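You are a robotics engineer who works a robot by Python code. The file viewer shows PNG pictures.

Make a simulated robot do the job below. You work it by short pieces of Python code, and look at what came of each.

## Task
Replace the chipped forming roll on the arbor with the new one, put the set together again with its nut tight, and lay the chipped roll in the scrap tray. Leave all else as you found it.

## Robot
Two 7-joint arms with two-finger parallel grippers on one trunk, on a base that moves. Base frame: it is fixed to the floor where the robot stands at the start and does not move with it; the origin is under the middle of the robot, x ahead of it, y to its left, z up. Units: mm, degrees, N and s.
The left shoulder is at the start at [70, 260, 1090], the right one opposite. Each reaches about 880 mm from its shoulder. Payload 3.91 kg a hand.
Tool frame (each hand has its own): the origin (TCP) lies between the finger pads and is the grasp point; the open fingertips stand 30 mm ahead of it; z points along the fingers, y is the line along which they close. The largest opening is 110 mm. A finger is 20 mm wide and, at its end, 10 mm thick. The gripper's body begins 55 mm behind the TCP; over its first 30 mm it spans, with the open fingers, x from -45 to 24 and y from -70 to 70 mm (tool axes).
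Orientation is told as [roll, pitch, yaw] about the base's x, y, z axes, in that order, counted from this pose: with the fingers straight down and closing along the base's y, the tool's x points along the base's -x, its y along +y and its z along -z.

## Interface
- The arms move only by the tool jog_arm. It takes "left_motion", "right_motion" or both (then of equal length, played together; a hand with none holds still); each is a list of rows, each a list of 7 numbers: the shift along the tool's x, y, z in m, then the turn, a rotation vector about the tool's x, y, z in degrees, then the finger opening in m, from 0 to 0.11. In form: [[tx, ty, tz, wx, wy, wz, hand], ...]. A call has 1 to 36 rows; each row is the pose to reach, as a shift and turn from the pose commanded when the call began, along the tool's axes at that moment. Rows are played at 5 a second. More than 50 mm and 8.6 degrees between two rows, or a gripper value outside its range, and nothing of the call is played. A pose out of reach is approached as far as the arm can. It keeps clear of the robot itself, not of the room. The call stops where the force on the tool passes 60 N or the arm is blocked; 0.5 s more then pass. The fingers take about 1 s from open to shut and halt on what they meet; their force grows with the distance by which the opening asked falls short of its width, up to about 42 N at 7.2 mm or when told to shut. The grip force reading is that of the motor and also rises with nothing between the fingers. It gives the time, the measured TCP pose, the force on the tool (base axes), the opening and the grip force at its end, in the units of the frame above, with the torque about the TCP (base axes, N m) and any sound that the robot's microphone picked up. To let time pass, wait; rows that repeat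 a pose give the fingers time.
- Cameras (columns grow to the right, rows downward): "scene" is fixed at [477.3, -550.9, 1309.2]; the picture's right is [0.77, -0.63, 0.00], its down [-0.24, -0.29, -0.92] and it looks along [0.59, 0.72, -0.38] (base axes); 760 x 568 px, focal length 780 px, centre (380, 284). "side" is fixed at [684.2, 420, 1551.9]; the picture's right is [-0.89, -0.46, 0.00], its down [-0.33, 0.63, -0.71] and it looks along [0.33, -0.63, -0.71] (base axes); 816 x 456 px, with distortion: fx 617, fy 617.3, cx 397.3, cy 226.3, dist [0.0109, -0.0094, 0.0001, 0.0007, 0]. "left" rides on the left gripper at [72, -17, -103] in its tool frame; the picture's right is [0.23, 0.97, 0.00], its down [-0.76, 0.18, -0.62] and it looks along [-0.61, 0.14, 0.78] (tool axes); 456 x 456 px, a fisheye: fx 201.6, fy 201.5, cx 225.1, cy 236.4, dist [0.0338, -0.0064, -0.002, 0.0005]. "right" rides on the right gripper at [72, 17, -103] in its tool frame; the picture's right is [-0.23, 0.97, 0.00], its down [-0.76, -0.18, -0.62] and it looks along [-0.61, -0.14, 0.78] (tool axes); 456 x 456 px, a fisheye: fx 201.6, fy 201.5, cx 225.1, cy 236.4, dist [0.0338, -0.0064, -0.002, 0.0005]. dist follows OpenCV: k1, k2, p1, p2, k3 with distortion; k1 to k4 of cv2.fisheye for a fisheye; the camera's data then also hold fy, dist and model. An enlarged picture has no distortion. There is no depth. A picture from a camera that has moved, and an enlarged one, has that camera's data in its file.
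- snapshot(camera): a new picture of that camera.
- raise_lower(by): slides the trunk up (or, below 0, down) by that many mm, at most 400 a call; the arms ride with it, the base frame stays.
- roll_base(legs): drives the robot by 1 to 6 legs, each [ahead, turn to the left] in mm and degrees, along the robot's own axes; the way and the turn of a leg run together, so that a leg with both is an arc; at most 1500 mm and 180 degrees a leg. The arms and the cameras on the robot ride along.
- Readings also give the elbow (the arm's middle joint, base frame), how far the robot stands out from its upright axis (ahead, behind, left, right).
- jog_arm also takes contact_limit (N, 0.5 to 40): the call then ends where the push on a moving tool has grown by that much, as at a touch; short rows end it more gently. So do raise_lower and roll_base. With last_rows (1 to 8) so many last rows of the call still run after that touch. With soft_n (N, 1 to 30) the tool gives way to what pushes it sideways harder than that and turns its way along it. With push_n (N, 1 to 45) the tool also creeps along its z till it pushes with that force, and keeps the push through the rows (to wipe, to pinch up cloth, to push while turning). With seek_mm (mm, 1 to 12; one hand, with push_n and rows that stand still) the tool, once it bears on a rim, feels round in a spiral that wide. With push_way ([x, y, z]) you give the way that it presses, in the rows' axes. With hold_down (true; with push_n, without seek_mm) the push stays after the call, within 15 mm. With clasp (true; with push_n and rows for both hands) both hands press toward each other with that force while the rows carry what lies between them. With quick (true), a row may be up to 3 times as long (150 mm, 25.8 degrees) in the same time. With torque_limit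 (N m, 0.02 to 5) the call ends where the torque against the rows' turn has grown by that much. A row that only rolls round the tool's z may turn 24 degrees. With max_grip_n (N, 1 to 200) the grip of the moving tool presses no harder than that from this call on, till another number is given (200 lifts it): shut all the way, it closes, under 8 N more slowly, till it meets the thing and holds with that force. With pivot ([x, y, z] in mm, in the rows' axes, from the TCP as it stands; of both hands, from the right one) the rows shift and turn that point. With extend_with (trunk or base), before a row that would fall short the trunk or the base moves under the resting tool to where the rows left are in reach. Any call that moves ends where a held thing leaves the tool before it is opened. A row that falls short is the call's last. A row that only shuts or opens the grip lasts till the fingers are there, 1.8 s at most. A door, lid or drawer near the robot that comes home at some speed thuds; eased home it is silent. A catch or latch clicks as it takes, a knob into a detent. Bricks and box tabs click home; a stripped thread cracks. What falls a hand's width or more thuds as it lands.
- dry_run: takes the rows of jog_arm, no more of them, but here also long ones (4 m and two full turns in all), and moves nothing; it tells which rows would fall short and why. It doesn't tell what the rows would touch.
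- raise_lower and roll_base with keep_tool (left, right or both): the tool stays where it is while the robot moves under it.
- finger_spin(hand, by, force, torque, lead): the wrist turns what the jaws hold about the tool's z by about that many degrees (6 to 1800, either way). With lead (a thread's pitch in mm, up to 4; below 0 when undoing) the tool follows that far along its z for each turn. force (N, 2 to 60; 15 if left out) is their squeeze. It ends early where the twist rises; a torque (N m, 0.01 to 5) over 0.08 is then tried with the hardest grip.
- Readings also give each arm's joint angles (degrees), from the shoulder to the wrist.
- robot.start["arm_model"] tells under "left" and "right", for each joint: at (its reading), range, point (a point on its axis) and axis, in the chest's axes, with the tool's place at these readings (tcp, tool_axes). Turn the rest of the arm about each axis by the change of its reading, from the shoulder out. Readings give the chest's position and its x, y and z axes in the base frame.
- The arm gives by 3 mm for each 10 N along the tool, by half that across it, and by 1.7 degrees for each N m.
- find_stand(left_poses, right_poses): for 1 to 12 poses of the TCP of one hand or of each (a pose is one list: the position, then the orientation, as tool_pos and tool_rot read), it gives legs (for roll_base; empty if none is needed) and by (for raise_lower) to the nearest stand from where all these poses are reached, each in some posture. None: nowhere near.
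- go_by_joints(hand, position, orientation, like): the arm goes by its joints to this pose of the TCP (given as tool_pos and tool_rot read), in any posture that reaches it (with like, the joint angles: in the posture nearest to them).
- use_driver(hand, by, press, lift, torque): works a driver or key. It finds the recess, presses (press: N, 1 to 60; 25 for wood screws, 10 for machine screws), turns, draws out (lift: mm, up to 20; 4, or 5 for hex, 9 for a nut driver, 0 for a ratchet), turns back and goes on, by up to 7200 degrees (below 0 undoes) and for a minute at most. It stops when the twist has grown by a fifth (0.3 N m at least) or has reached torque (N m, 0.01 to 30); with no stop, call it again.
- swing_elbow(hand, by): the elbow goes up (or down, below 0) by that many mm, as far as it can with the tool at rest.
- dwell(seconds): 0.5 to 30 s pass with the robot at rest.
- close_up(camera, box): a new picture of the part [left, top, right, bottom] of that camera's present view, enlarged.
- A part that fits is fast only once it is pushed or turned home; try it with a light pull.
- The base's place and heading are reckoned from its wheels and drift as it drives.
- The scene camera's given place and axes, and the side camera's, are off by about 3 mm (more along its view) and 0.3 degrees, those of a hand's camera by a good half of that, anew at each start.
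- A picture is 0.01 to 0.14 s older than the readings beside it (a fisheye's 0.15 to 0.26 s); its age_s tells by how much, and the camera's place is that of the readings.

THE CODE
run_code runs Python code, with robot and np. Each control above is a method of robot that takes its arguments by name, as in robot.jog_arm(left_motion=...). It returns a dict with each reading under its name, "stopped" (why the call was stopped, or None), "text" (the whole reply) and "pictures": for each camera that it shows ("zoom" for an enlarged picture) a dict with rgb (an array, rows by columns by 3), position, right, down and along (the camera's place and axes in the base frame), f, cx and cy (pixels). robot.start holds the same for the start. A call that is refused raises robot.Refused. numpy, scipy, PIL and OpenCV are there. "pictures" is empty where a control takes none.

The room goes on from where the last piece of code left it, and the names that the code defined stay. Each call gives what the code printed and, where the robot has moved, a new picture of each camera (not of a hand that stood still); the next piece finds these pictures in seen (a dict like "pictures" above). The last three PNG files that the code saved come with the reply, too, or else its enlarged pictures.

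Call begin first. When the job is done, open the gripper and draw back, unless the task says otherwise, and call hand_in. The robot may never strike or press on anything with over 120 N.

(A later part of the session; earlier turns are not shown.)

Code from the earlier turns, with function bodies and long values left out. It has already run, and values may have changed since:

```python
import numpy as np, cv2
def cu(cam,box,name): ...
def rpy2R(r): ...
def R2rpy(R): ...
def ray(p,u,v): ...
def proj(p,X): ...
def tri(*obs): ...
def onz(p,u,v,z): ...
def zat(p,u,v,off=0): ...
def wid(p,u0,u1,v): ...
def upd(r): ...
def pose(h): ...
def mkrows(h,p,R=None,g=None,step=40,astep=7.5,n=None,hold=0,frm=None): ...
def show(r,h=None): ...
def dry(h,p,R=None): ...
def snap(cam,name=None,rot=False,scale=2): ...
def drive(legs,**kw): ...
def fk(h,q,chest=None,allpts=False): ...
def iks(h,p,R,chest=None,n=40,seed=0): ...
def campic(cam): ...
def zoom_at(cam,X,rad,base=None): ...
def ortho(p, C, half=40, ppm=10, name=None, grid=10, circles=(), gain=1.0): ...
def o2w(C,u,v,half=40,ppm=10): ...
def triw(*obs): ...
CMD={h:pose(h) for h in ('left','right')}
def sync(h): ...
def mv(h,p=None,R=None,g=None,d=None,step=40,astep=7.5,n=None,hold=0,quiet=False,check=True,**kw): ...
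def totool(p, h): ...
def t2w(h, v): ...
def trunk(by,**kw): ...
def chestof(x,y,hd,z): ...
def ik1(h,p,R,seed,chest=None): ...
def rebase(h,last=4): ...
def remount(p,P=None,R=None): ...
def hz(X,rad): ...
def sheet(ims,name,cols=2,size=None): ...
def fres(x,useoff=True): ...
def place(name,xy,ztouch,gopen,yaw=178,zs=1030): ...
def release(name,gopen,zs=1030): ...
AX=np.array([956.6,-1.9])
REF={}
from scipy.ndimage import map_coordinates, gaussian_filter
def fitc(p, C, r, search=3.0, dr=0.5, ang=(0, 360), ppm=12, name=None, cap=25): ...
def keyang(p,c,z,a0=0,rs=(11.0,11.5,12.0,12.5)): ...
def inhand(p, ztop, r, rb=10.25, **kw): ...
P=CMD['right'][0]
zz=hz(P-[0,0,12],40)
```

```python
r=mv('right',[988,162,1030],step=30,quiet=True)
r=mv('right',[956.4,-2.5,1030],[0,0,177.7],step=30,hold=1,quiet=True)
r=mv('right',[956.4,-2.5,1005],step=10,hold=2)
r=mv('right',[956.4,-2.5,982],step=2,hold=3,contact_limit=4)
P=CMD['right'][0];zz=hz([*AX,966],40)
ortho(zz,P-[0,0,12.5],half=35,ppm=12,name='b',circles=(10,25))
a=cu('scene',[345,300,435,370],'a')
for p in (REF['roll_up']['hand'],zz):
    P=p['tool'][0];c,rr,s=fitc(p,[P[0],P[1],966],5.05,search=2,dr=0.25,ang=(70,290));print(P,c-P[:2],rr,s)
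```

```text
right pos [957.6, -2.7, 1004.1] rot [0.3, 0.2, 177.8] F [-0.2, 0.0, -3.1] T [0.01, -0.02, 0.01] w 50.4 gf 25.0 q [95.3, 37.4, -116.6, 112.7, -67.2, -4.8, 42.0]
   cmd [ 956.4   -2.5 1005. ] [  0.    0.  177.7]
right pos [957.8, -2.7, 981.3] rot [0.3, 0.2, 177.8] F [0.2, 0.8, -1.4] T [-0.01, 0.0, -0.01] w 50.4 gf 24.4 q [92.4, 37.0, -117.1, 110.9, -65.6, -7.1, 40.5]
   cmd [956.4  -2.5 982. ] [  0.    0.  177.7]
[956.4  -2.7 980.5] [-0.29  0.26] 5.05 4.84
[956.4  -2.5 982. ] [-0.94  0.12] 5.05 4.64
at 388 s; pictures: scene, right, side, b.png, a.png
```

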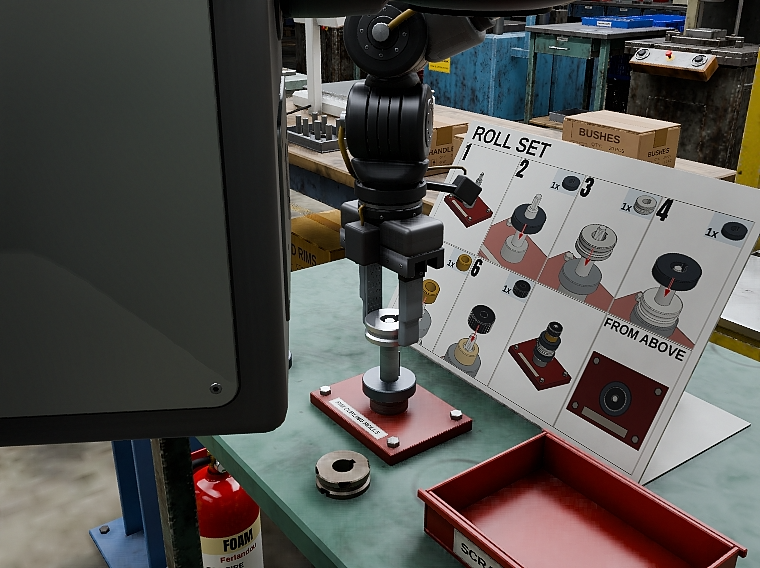

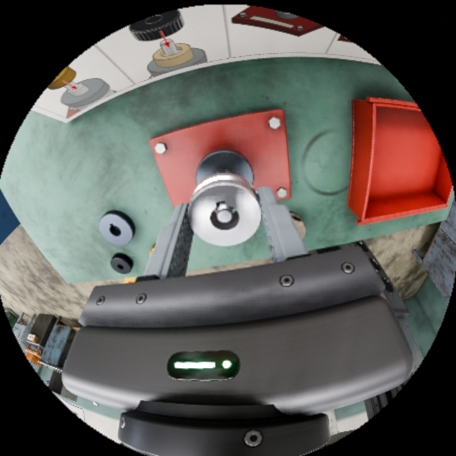

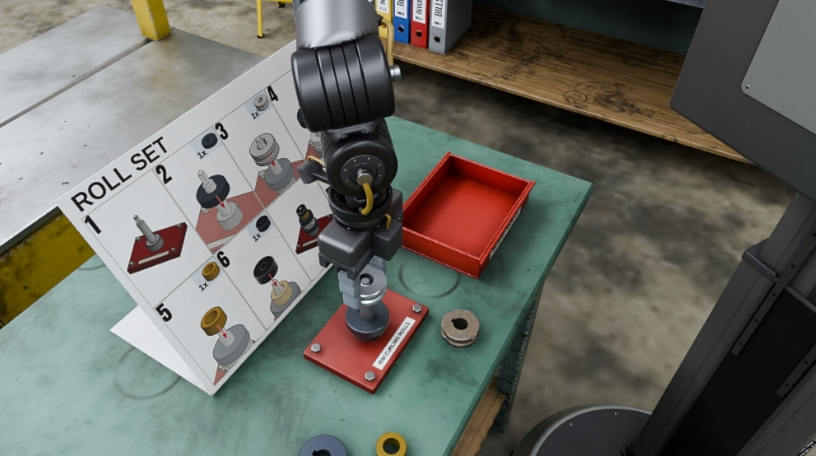

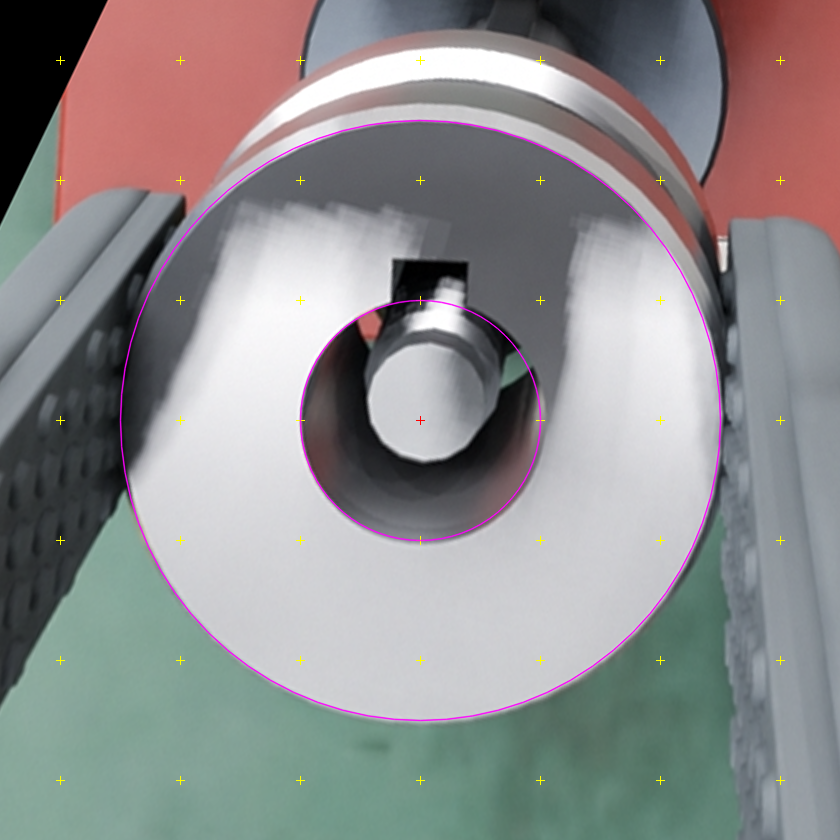

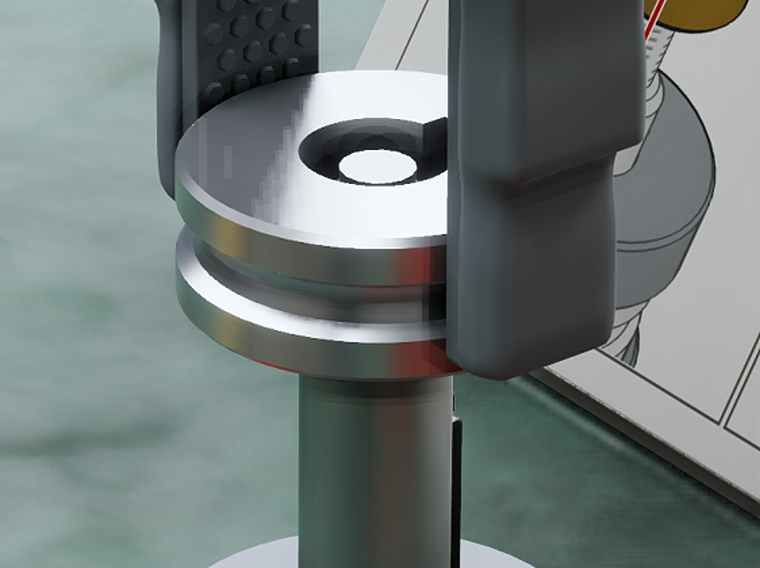

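```python
r=mv('right',[955.9,-2.7,981],hold=2,quiet=True)
for z_ in (972,962,952,942,934):
    r=mv('right',[955.9,-2.7,z_],step=0.7,hold=2,contact_limit=8);print(r.get('right_mean force'))
    if r['stopped']: break
a=cu('scene',[345,325,435,405],'a')
```

```text
right pos [956.9, -1.8, 971.5] rot [0.2, 0.3, 177.8] F [1.4, 2.0, -2.7] T [0.08, -0.05, -0.02] w 50.4 gf 24.7 q [91.3, 36.8, -117.3, 110.2, -64.9, -8.0, 40.0]
   cmd [955.9  -2.7 972. ] [  0.    0.  177.7]
[1.3, 1.69, -2.01]
right pos [956.0, -2.3, 962.3] rot [0.3, 0.3, 177.8] F [2.8, 0.8, -1.2] T [0.01, -0.09, 0.04] w 50.4 gf 24.6 q [90.6, 36.1, -118.7, 109.0, -63.3, -8.6, 39.5]
   cmd [955.9  -2.7 962. ] [  0.    0.  177.7]
[2.66, 0.77, -1.61]
right pos [956.0, -3.1, 950.8] rot [0.2, 0.3, 177.8] F [1.3, 0.9, -2.1] T [0.02, -0.05, -0.01] w 50.4 gf 24.8 q [89.2, 35.9, -118.9, 107.9, -62.4, -9.4, 38.5]
   cmd [955.9  -2.7 952. ] [  0.    0.  177.7]
[1.6, 1.12, -1.86]
right pos [956.6, -1.6, 942.0] rot [0.3, 0.3, 177.8] F [2.3, -0.4, -2.4] T [-0.01, -0.07, -0.01] w 50.4 gf 24.9 q [88.0, 35.6, -119.0, 106.8, -61.8, -10.1, 37.8]
   cmd [955.9  -2.7 942. ] [  0.    0.  177.7]
[2.86, 0.36, -1.37]
right pos [955.9, -0.7, 933.8] rot [0.3, 0.2, 177.8] F [0.7, 1.6, -2.6] T [0.03, -0.03, 0.01] w 50.4 gf 24.8 q [87.7, 35.1, -120.4, 106.0, -60.1, -10.3, 37.2]
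   cmd [955.9  -2.7 934. ] [  0.    0.  177.7]
[0.4, 0.73, -2.78]
at 406 s; pictures: scene, right, side, a.png
```

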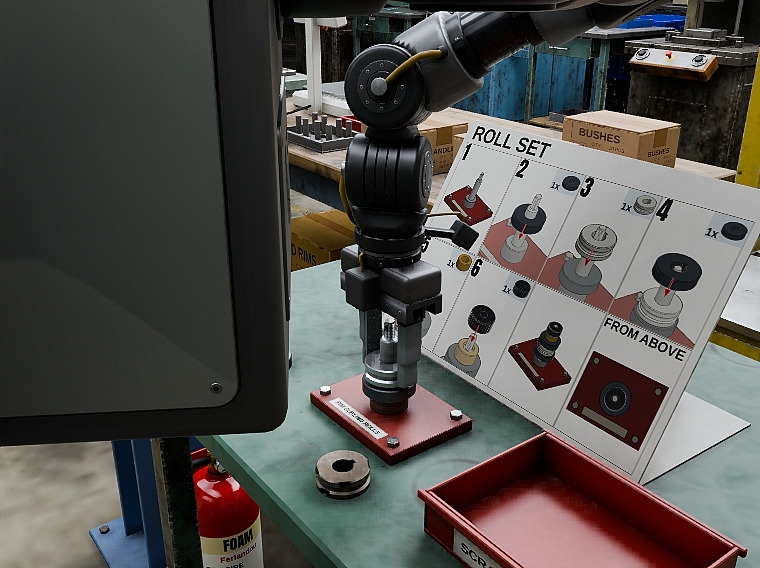

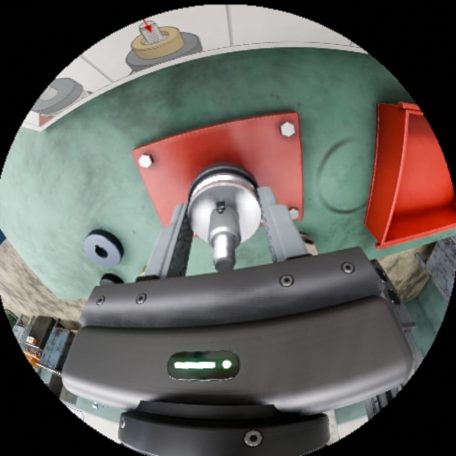

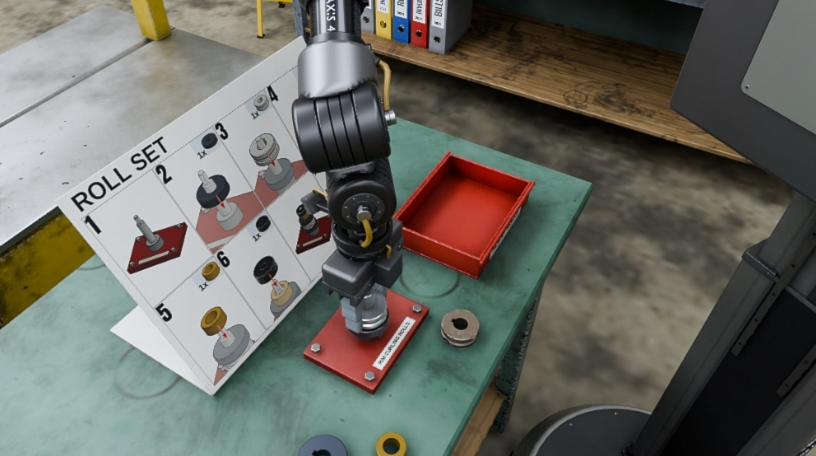

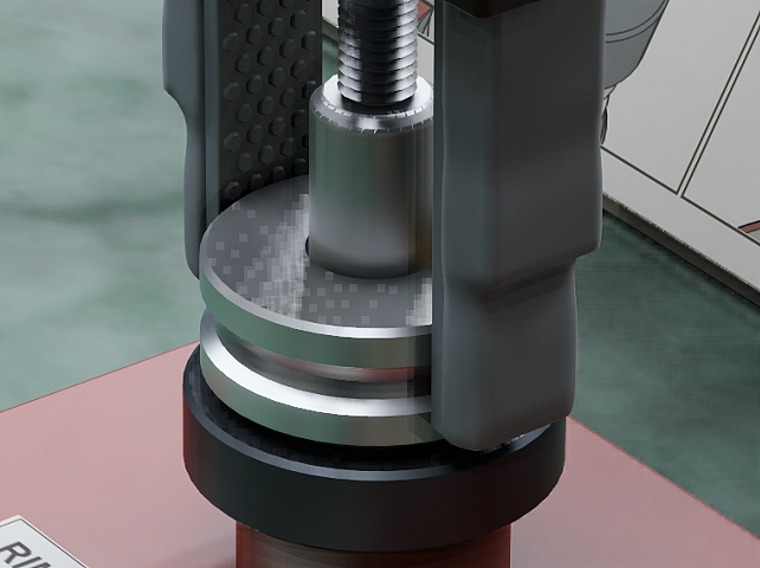

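```python
r=mv('right',[956.1,-2.6,925],step=0.5,contact_limit=6)
r=mv('right',d=[0,0,-0.5],hold=3);print(r.get('right_mean force'))
assert 928<CMD['right'][0][2]<933
r=mv('right',g=0.068,hold=2,quiet=True)
r=mv('right',[956.1,-2.6,1030],step=12,hold=1)
a=cu('scene',[345,335,435,405],'a')
r=mv('right',[914,178,1030],[0,0,178],g=0.072,step=30,quiet=True)
r=mv('right',[914,178,915],step=20,hold=3)
zz=hz([914,178,864],42);c=fitc(zz,[914,178,864],28.2,search=4);print(c,fitc(zz,[914,178,864],10.3,search=4),keyang(zz,c[0],864))
ortho(zz,[914,178,864],half=35,ppm=12,name='b',circles=(10,28),gain=1.4)
```

```text
right pos [958.3, -2.3, 931.1] rot [0.3, 0.2, 177.8] F [0.6, 0.1, -2.1] T [0.04, -0.04, -0.03] w 50.4 gf 25.2 q [87.4, 35.1, -120.4, 105.6, -60.0, -10.3, 36.9]
STOPPED stopped in row 10 (right hand): the force on the tool changed by as much as was asked; the commanded pose now lies on the row's line, as far along as the tool got
   cmd [955.97  -2.67 931.04] [  0.    0.  177.7]
right pos [958.3, -2.2, 931.1] rot [0.3, 0.2, 177.8] F [0.1, 0.1, -2.2] T [-0.01, -0.02, 0.02] w 50.4 gf 25.4 q [87.4, 35.1, -120.4, 105.6, -59.9, -10.3, 36.9]
   cmd [955.97  -2.67 930.54] [  0.    0.  177.7]
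[0.15, 0.05, -2.16]
right pos [955.8, -2.9, 1029.4] rot [0.3, 0.2, 177.8] F [0.5, 0.3, -0.3] T [-0.02, -0.01, 0.0] w 68.4 gf 0.0 q [99.5, 37.6, -116.8, 115.0, -68.2, -1.8, 43.8]
   cmd [ 956.1   -2.6 1030. ] [  0.    0.  177.7]
right pos [914.8, 178.1, 913.8] rot [0.3, 0.2, 177.8] F [-1.0, -0.3, 0.2] T [-0.02, 0.0, 0.01] w 72.0 gf 0.0 q [84.5, 7.0, -120.9, 64.6, -59.3, 7.9, 29.8]
   cmd [914. 178. 915.] [  0.   0. 178.]
(array([914.06, 177.94]), np.float64(28.14), np.float64(4.19)) (array([914.13, 177.96]), np.float64(10.29), np.float64(4.23)) [-2.8 -2.6 -2.6 -2.6]
at 417 s; pictures: scene, right, side, a.png, b.png
```

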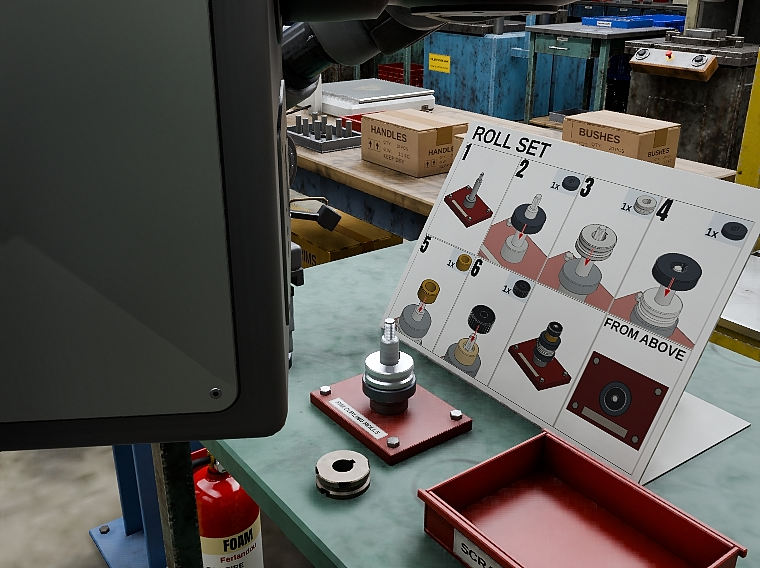

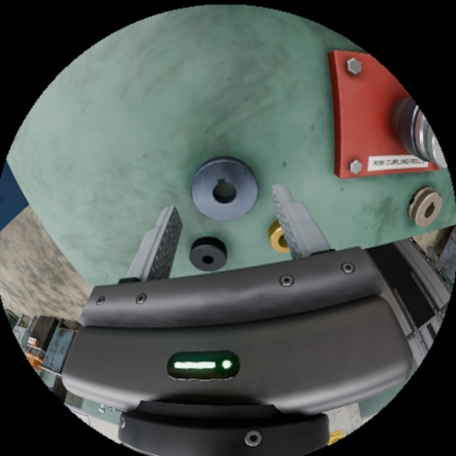

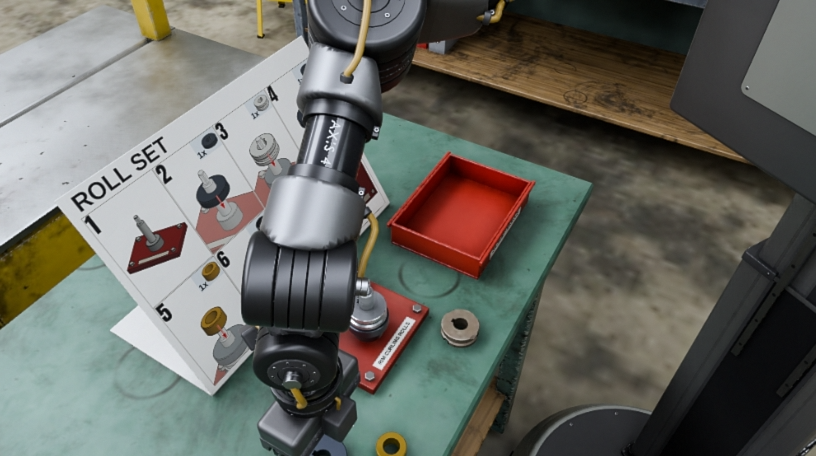

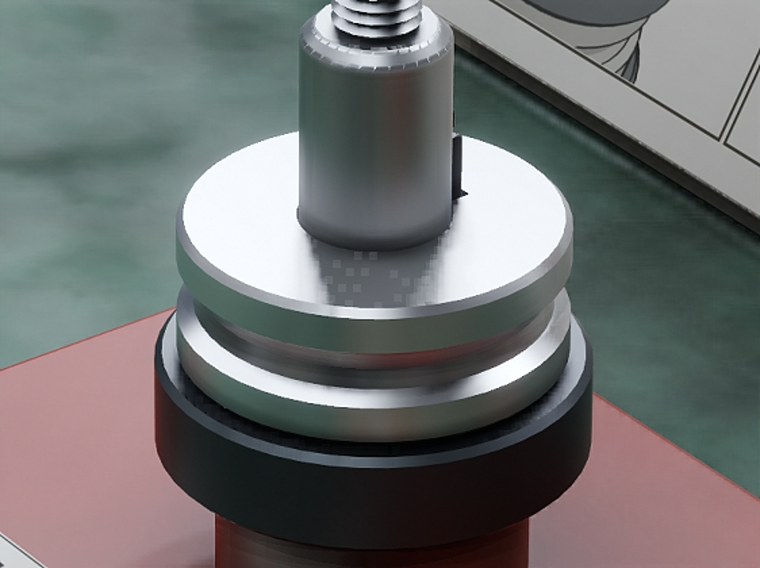

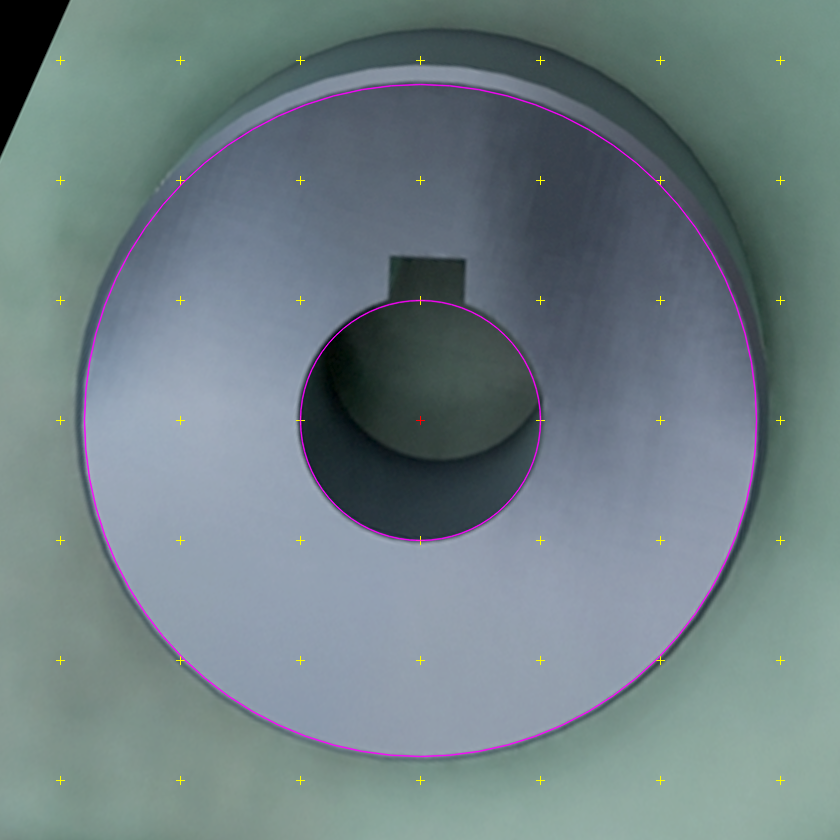

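```python
r=mv('right',[914.2,178,882.5],[0,0,178],g=0.066,step=4,hold=3,contact_limit=5)
zz=hz([914,178,864],42);print(inhand(zz,-18.5,28.2))
r=mv('right',g=0.0,hold=3,max_grip_n=30)
r=mv('right',d=[0,0,30],step=8,hold=2,quiet=True)
P=CMD['right'][0];zz=hz(P-[0,0,18],42);print(inhand(zz,-18.5,28.2))
print('ref',inhand(REF['ring_up']['hand'],-18.5,28.2))
r=mv('right',[914,178,1030],step=30,quiet=True)
r=mv('right',[956.3,-2.5,1030],[0,0,178],step=30,hold=1,quiet=True)
r=mv('right',[956.3,-2.5,1005],step=10,hold=2,quiet=True)
r=mv('right',[956.3,-2.5,982.5],step=2,hold=3,contact_limit=4)
P=CMD['right'][0];zz=hz([*AX,966],40)
ortho(zz,P-[0,0,18.5],half=35,ppm=12,name='b',circles=(10,28))
a=cu('scene',[345,300,435,370],'a')
for p in (REF['ring_up']['hand'],zz):
    P=p['tool'][0];c,rr,s=fitc(p,[P[0],P[1],966],5.05,search=2,dr=0.25,ang=(70,290));print(P,c-P[:2],rr,s)
```

```text
right pos [913.8, 177.7, 882.9] rot [0.3, 0.2, 177.8] F [0.9, 0.5, 0.7] T [0.0, 0.0, 0.0] w 66.3 gf 0.1 q [80.8, 5.5, -122.1, 59.8, -57.1, 7.6, 27.7]
   cmd [914.2 178.  882.5] [  0.   0. 178.]
{'off': array([0.46, 0.44]), 'r': np.float64(28.2), 'offb': array([0.47, 0.43]), 'rb': np.float64(10.3), 'key': array([-1.1, -0.9, -0.7, -0.7])}
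right pos [914.4, 178.9, 883.9] rot [0.2, 0.2, 177.8] F [0.0, -1.4, 0.0] T [-0.02, -0.08, -0.01] w 55.9 gf 25.0 q [80.9, 5.5, -122.0, 59.6, -57.2, 7.8, 27.7]
   cmd [914.2 178.  882.5] [  0.   0. 178.]
{'off': array([ 0.44, -0.36]), 'r': np.float64(28.17), 'offb': array([ 0.67, -0.24]), 'rb': np.float64(10.25), 'key': array([-0.2,  0.3, -0.4,  0.3])}
ref {'off': array([0.1 , 0.06]), 'r': np.float64(28.19), 'offb': array([ 0.25, -0.01]), 'rb': np.float64(10.29), 'key': array([-1.7, -2. , -3.3, -3.5])}
right pos [957.3, -2.5, 982.1] rot [0.2, 0.1, 177.8] F [0.4, 0.3, -2.1] T [0.01, -0.01, 0.02] w 55.9 gf 25.4 q [93.2, 37.0, -117.7, 111.3, -65.3, -6.7, 40.8]
   cmd [956.3  -2.5 982.5] [  0.   0. 178.]
[956.   -2.  982.7] [-0.95 -0.09] 5.06 4.78
[956.3  -2.5 982.5] [-1.1   0.64] 5.04 4.88
at 431 s; pictures: scene, right, side, b.png, a.png
```

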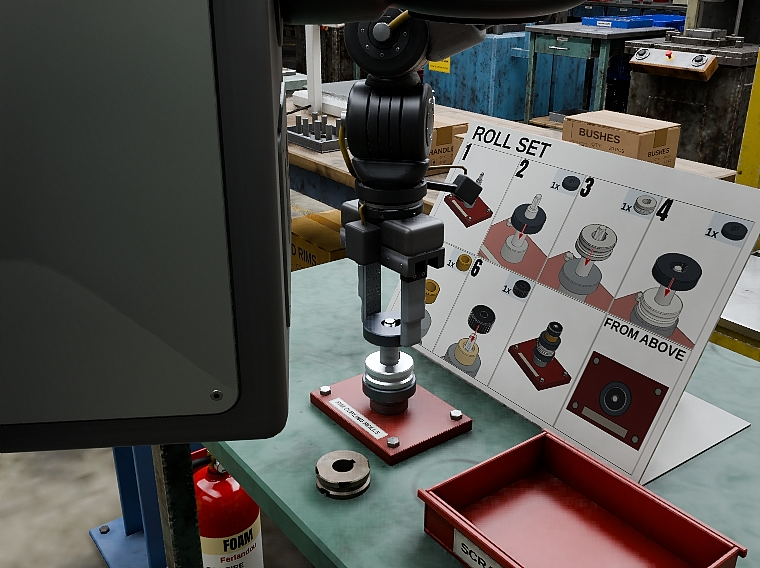

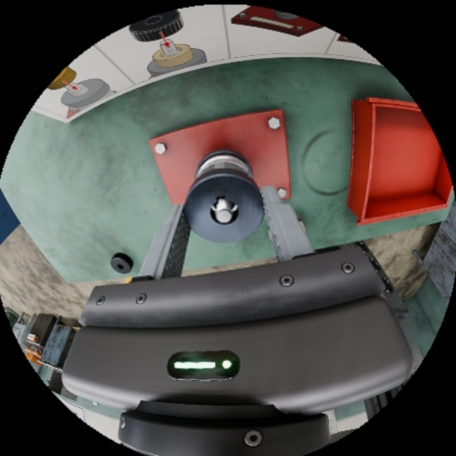

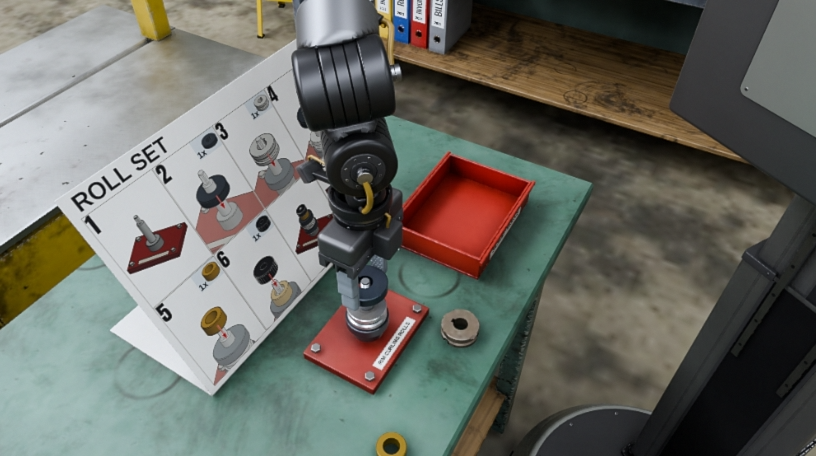

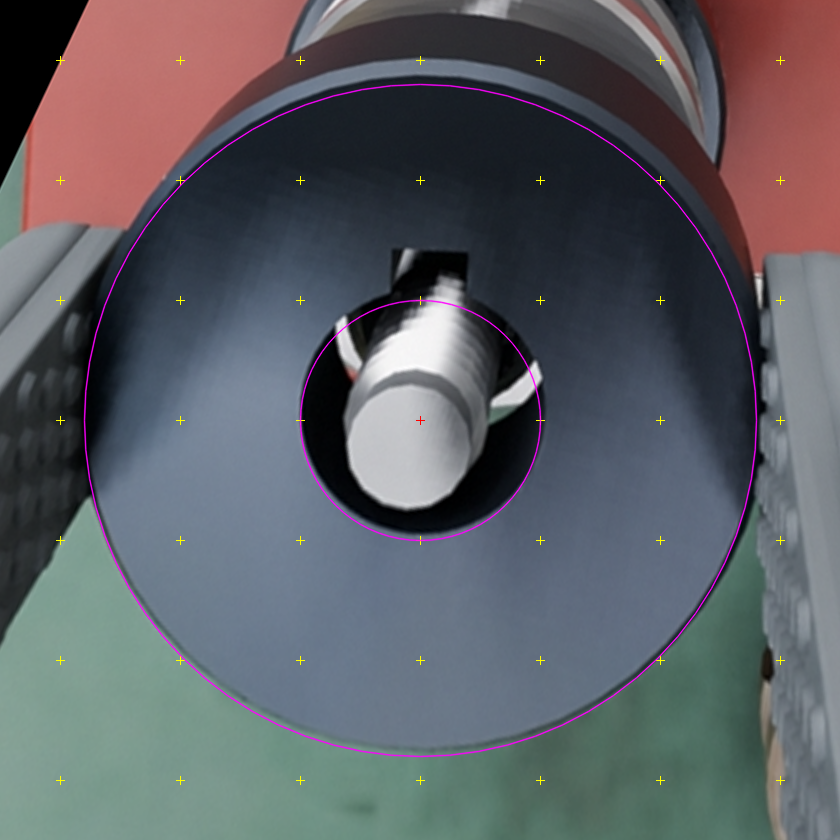

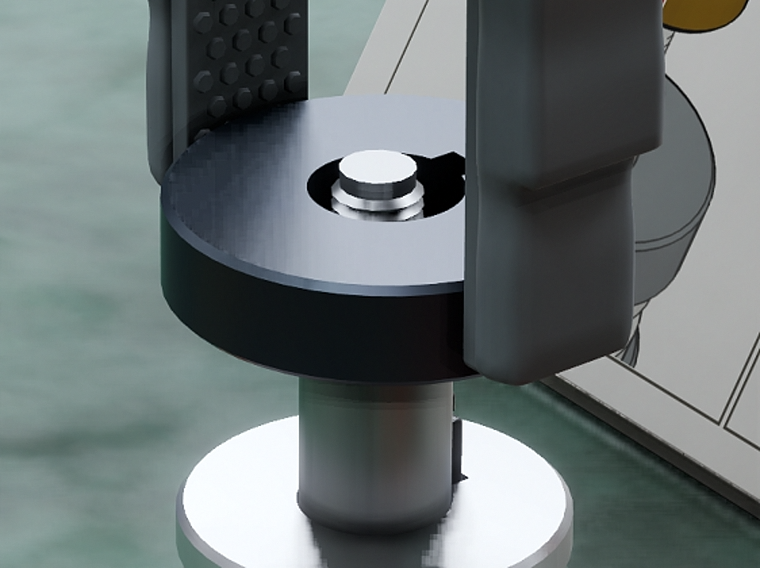

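```python
xy=[955.5,-1.8]
r=mv('right',[*xy,982],[0,0,177.8],hold=3,quiet=True)
a=cu('scene',[345,300,435,370],'a')
for z_ in (973,964,956):
    r=mv('right',[*xy,z_],step=0.7,hold=2,contact_limit=8);print(r.get('right_mean force'))
    if r['stopped']: break
else:
    r=mv('right',[*xy,945],step=0.5,contact_limit=6)
b=cu('scene',[345,320,435,390],'b')
```

```text
right pos [956.3, -1.9, 973.7] rot [0.3, 0.2, 177.8] F [1.0, -1.4, -2.4] T [-0.05, 0.01, -0.02] w 55.9 gf 25.4 q [92.0, 36.5, -117.8, 110.3, -64.7, -7.5, 40.3]
   cmd [955.5  -1.8 973. ] [  0.    0.  177.8]
[-0.11, -0.86, -1.99]
right pos [955.7, -3.4, 964.8] rot [0.4, 0.2, 177.9] F [0.6, -4.5, -1.3] T [-0.08, -0.01, 0.0] w 55.9 gf 24.8 q [90.9, 36.2, -118.0, 109.3, -64.2, -8.0, 39.6]
   cmd [955.5  -1.8 964. ] [  0.    0.  177.8]
[0.42, -3.41, -1.21]
right pos [956.0, -1.3, 958.3] rot [0.4, 0.3, 177.9] F [-1.2, -2.7, -1.0] T [-0.04, 0.04, -0.04] w 55.9 gf 24.8 q [89.5, 36.0, -118.5, 107.9, -62.9, -8.9, 38.5]
   cmd [955.5  -1.8 956. ] [  0.    0.  177.8]
[-1.29, -2.65, -1.32]
right pos [956.1, -1.6, 951.7] rot [0.4, 0.4, 177.9] F [-0.6, -0.6, -2.9] T [0.03, 0.0, 0.04] w 55.9 gf 25.1 q [88.7, 35.9, -118.5, 107.6, -62.5, -9.6, 38.2]
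STOPPED stopped in row 17 (right hand): the force on the tool changed by as much as was asked; the commanded pose now lies on the row's line, as far along as the tool got
   cmd [955.5  -1.8 951.7] [  0.    0.  177.8]
at 445 s; pictures: scene, right, side, a.png, b.png
```

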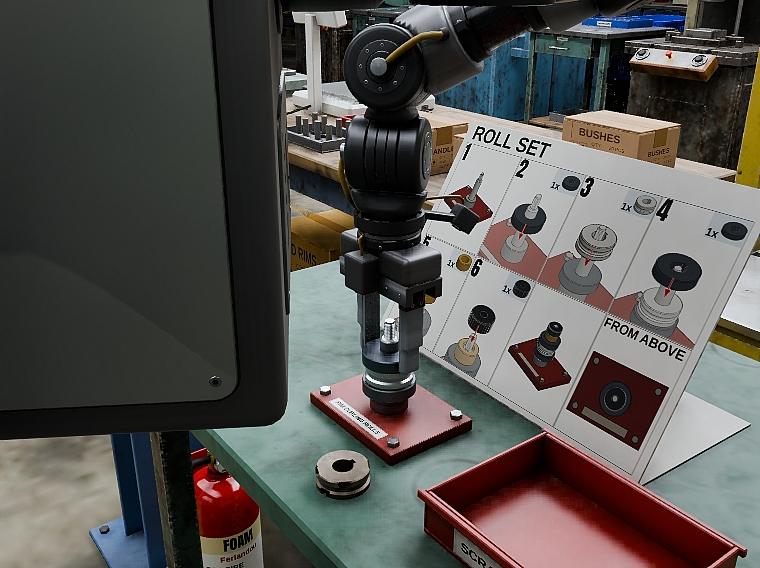

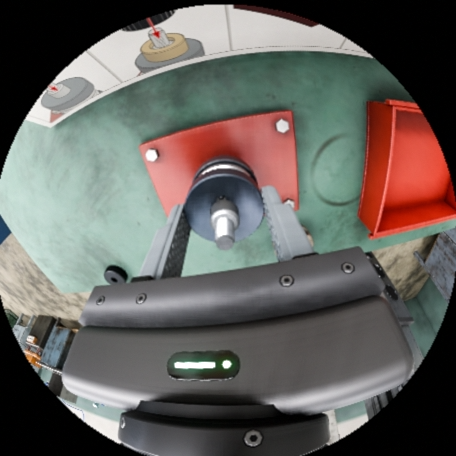

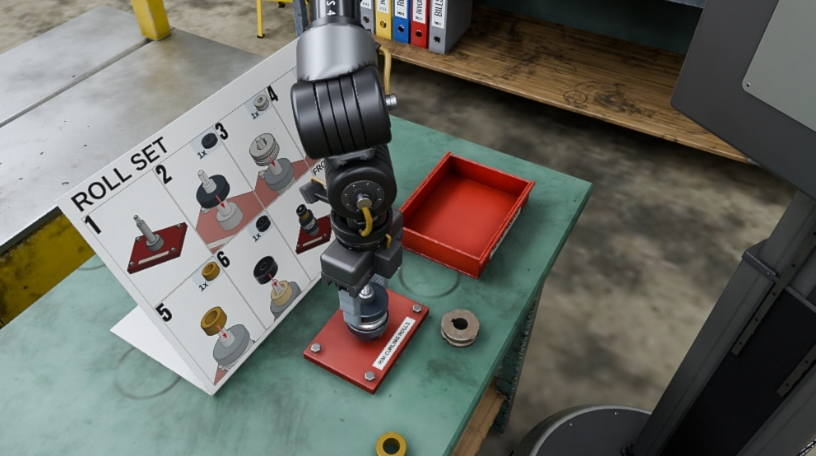

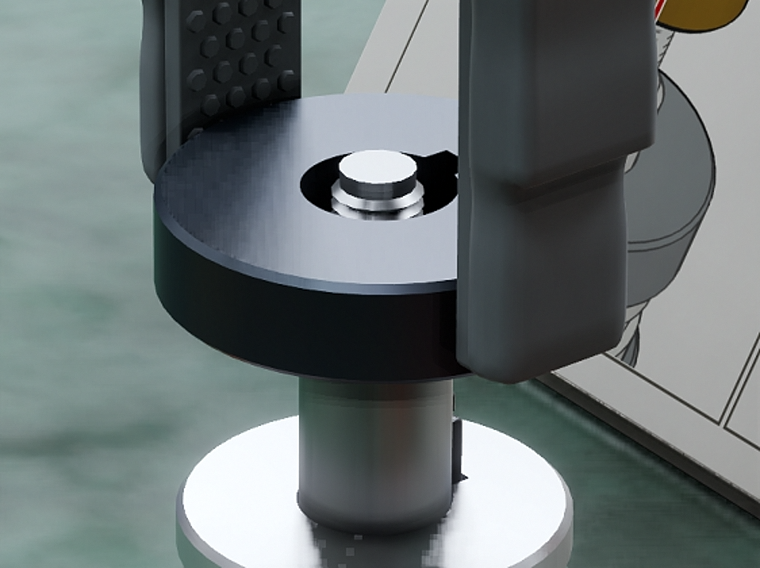

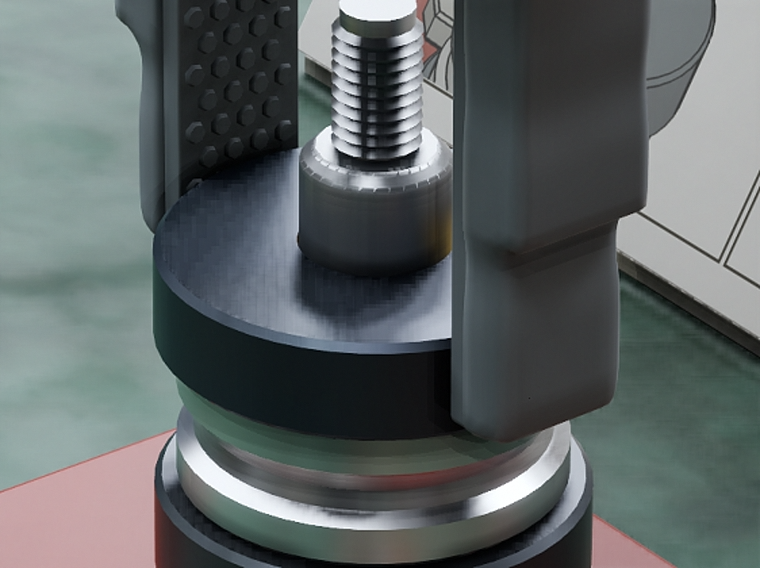

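```python
r=mv('right',d=[0,0,-0.5],hold=2,quiet=True)
r=mv('right',g=0.072,hold=2,quiet=True)
r=mv('right',[*xy,1030],step=12,hold=1,quiet=True)
r=mv('right',[850,130,1030],[0,0,178],g=0.052,step=30,quiet=True)
r=mv('right',[850,130,915],step=20,hold=3)
zz=hz([850,130,866],32);c=fitc(zz,[850,130,866],17,search=4,name='c');print(c,fitc(zz,[850,130,866],10.3,search=4))
r=mv('right',[*c[0],882.5],step=4,hold=3,contact_limit=5)
zz=hz([850,130,866],32);print(inhand(zz,-16.5,17))
r=mv('right',g=0.0,hold=3,max_grip_n=25)
r=mv('right',d=[0,0,30],step=8,hold=2,quiet=True)
P=CMD['right'][0];zz=hz(P-[0,0,16],32);print(inhand(zz,-16.5,17))
print('ref',inhand(REF['bush']['hand'],-16.5,17))
r=mv('right',[850,130,1030],step=30,quiet=True)
r=mv('right',[956.2,-2.2,1030],[0,0,178],step=30,hold=1,quiet=True)
r=mv('right',[956.2,-2.2,1005],step=10,hold=2,quiet=True)
r=mv('right',[956.2,-2.2,982.5],step=2,hold=3,contact_limit=4)
P=CMD['right'][0];zz=hz([*AX,966],32)
ortho(zz,P-[0,0,16.5],half=30,ppm=12,name='b',circles=(10,17))
a=cu('scene',[345,305,435,375],'a')
c,rr,s=fitc(zz,[P[0],P[1],966],5.05,search=2,dr=0.25,ang=(70,290));print(P,c-P[:2],rr,s)
```

```text
right pos [850.4, 131.2, 913.7] rot [0.4, 0.2, 177.8] F [-0.3, -0.4, 0.3] T [0.04, -0.01, -0.02] w 52.4 gf 0.1 q [83.4, 9.7, -117.2, 83.4, -61.6, -3.3, 43.0]
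   cmd [850. 130. 915.] [  0.   0. 178.]
(array([849.62, 128.54]), np.float64(17.16), np.float64(4.71)) (array([849.65, 128.61]), np.float64(10.33), np.float64(4.99))
right pos [850.5, 129.9, 881.7] rot [0.4, 0.2, 177.8] F [0.2, 0.6, -0.3] T [-0.03, 0.0, 0.02] w 52.4 gf 0.0 q [79.8, 8.9, -118.4, 79.6, -59.2, -4.7, 40.5]
   cmd [849.62 128.54 882.5 ] [  0.   0. 178.]
{'off': array([-0.83,  1.3 ]), 'r': np.float64(17.21), 'offb': array([-0.77,  1.36]), 'rb': np.float64(10.37), 'key': array([0.2, 3. , 8.4, 5.3])}
right pos [850.2, 130.0, 881.6] rot [0.4, 0.2, 177.8] F [0.4, -0.6, 0.7] T [0.02, 0.01, 0.06] w 35.4 gf 24.0 q [79.8, 8.9, -118.4, 79.6, -59.3, -4.7, 40.5]
   cmd [849.62 128.54 882.5 ] [  0.   0. 178.]
{'off': array([-0.51,  0.07]), 'r': np.float64(17.25), 'offb': array([-0.43,  0.06]), 'rb': np.float64(10.42), 'key': array([13. ,  9.2,  8.3,  7.1])}
ref {'off': array([-0.7 ,  0.03]), 'r': np.float64(17.21), 'offb': array([-0.56,  0.02]), 'rb': np.float64(10.32), 'key': array([-12.8, -12.5, -13.4,  13.3])}
right pos [955.6, -3.4, 982.9] rot [0.1, 0.2, 177.8] F [0.3, 0.5, -0.6] T [-0.03, -0.02, -0.03] w 35.4 gf 24.3 q [91.1, 37.2, -116.1, 110.4, -66.0, -7.8, 40.0]
   cmd [956.2  -2.2 982.5] [  0.   0. 178.]
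[956.2  -2.2 982.5] [-0.28  0.27] 5.07 4.9
at 465 s; pictures: scene, right, side, c.png, b.png, a.png
```

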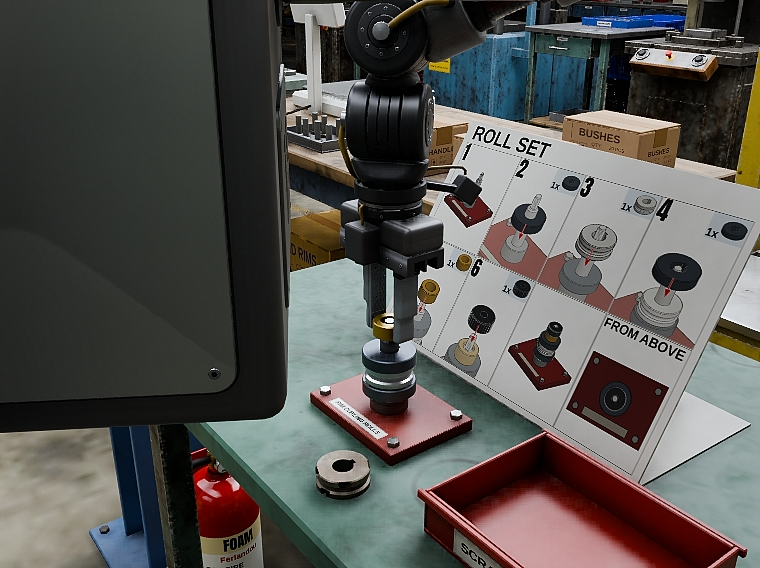

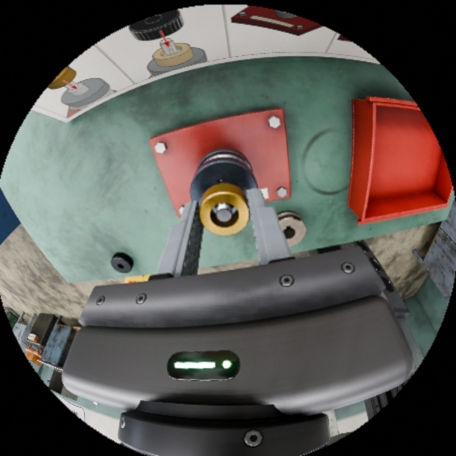

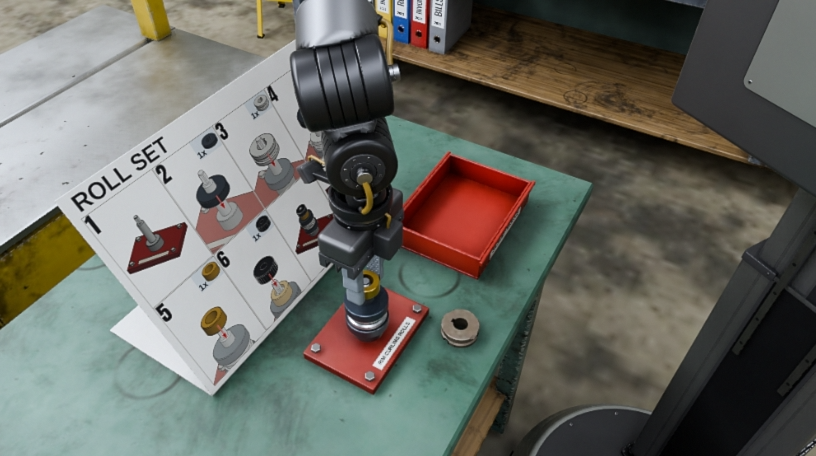

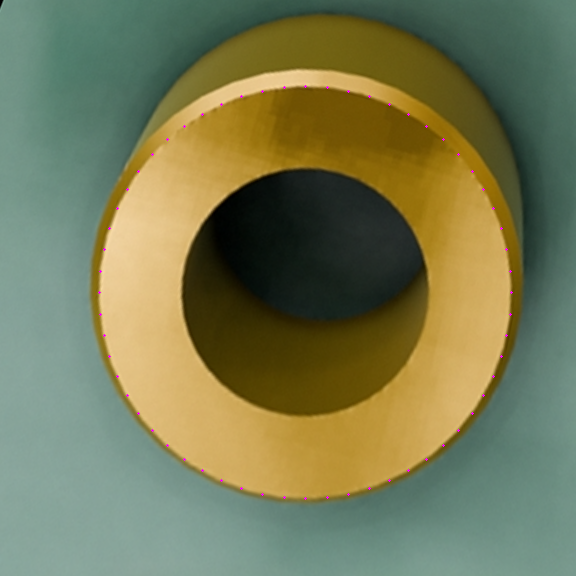

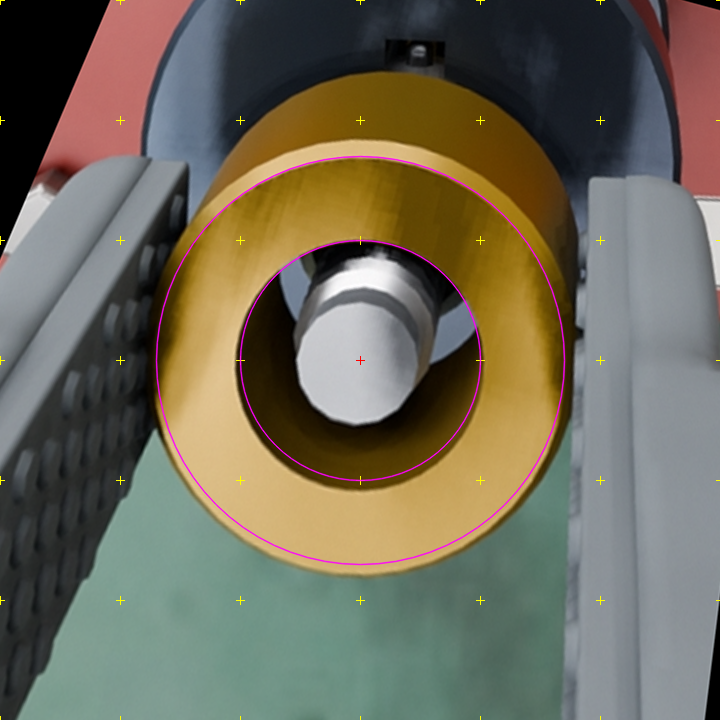

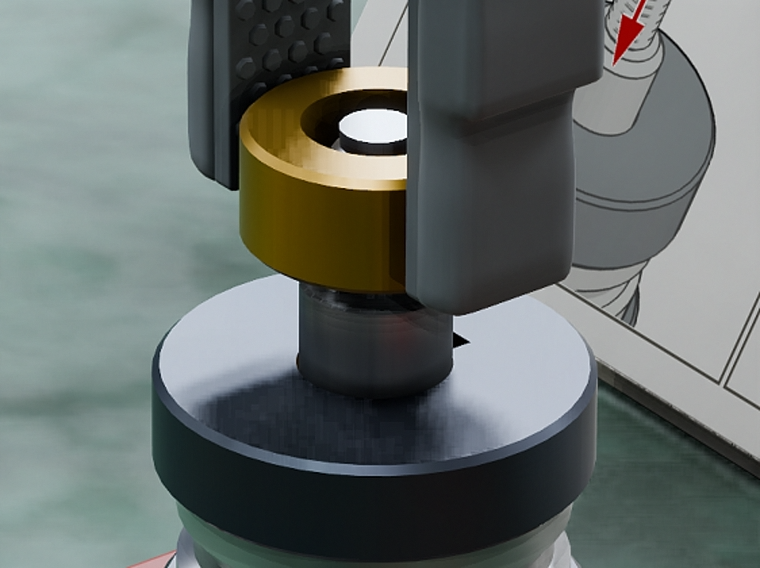

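```python
xy=[956.2,-2.1]
r=mv('right',[*xy,969],step=0.7,hold=2,contact_limit=8);print(r.get('right_mean force'))
if not r['stopped']:
    r=mv('right',[*xy,958],step=0.5,contact_limit=6)
b=cu('scene',[345,305,435,375],'b')
```

```text
right pos [956.7, -2.2, 968.8] rot [0.1, 0.2, 177.8] F [-0.9, -0.8, -0.2] T [-0.04, 0.03, -0.02] w 35.4 gf 24.5 q [89.3, 36.9, -116.3, 108.8, -64.9, -8.9, 38.8]
   cmd [956.2  -2.1 969. ] [  0.   0. 178.]
[-0.99, -0.96, -0.77]
right pos [957.0, -1.4, 963.6] rot [0.1, 0.2, 177.8] F [0.7, 0.2, 0.6] T [0.03, -0.01, -0.02] w 35.4 gf 23.8 q [89.7, 36.6, -117.2, 108.8, -64.1, -8.8, 38.9]
STOPPED stopped in row 14 (right hand): the force on the tool changed by as much as was asked; the commanded pose now lies on the row's line, as far along as the tool got
   cmd [956.2  -2.1 963.6] [  0.   0. 178.]
at 473 s; pictures: scene, right, side, b.png
```

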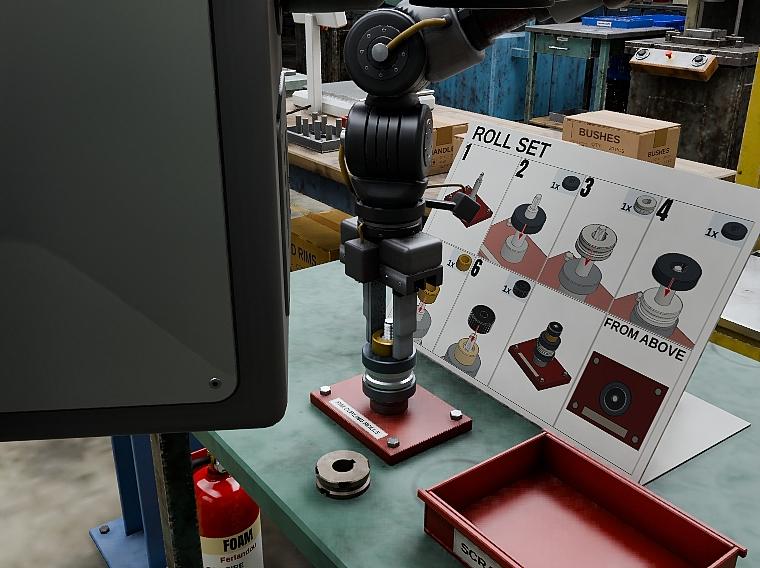

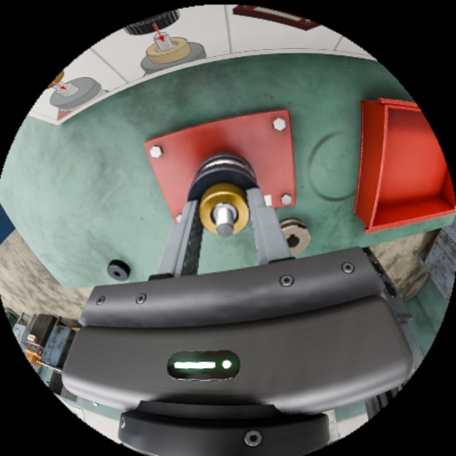

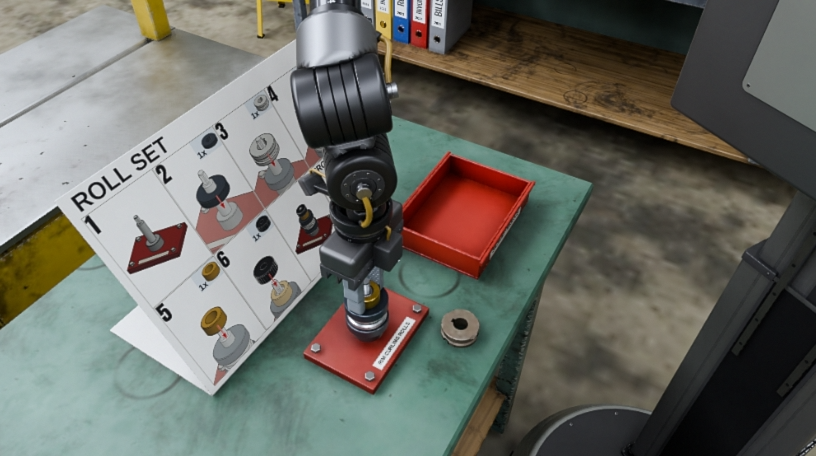

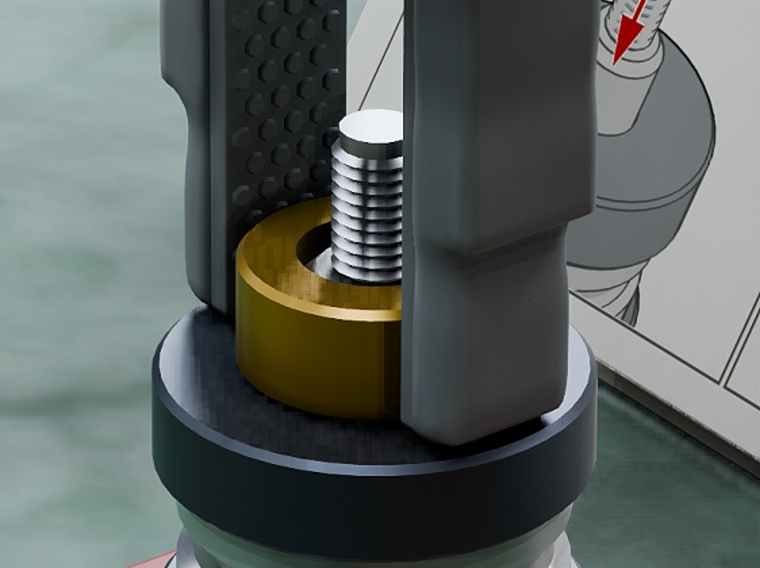

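```python
r=mv('right',g=0.055,hold=2,quiet=True)
r=mv('right',[*xy,1030],step=12,hold=1,quiet=True)
r=mv('right',[845,215,1030],[0,0,178],g=0.056,step=30,quiet=True)
r=mv('right',[845,215,915],step=20,hold=3)
zz=hz([845,215,866],32);c=fitc(zz,[845,215,866],19.1,search=4,name='c');print(c,fitc(zz,[845,215,866],6.3,search=4))
r=mv('right',[c[0][0]+0.3,c[0][1]+0.4,882],step=4,hold=3,contact_limit=5)
zz=hz([845,215,866],32);ih=inhand(zz,-15.5,19.1,rb=6.3);print(ih)
ortho(zz,CMD['right'][0]-[0,0,15.5],half=30,ppm=12,name='b',circles=(6.3,19.1),gain=1.6)
```

```text
right pos [846.3, 217.3, 912.3] rot [0.1, 0.2, 177.8] F [-0.4, -0.7, -0.1] T [0.01, 0.02, -0.01] w 55.3 gf 0.2 q [81.2, -3.2, -118.2, 54.9, -62.2, 7.9, 30.9]
   cmd [845. 215. 915.] [  0.   0. 178.]
(array([842.31, 213.69]), np.float64(19.63), np.float64(2.98)) (array([842.58, 213.88]), np.float64(6.5), np.float64(3.91))
right pos [843.6, 214.9, 880.8] rot [0.1, 0.2, 177.8] F [-0.4, 0.2, -0.5] T [0.0, 0.0, 0.02] w 55.3 gf 0.0 q [77.5, -4.9, -119.8, 50.0, -60.0, 7.8, 29.0]
   cmd [842.61 214.09 882.  ] [  0.   0. 178.]
{'off': array([1.96, 0.71]), 'r': np.float64(19.37), 'offb': array([2.19, 0.69]), 'rb': np.float64(6.46), 'key': array([ -8.2,   3.5,   8.1, -10.4])}
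at 483 s; pictures: scene, right, side, c.png, b.png
```

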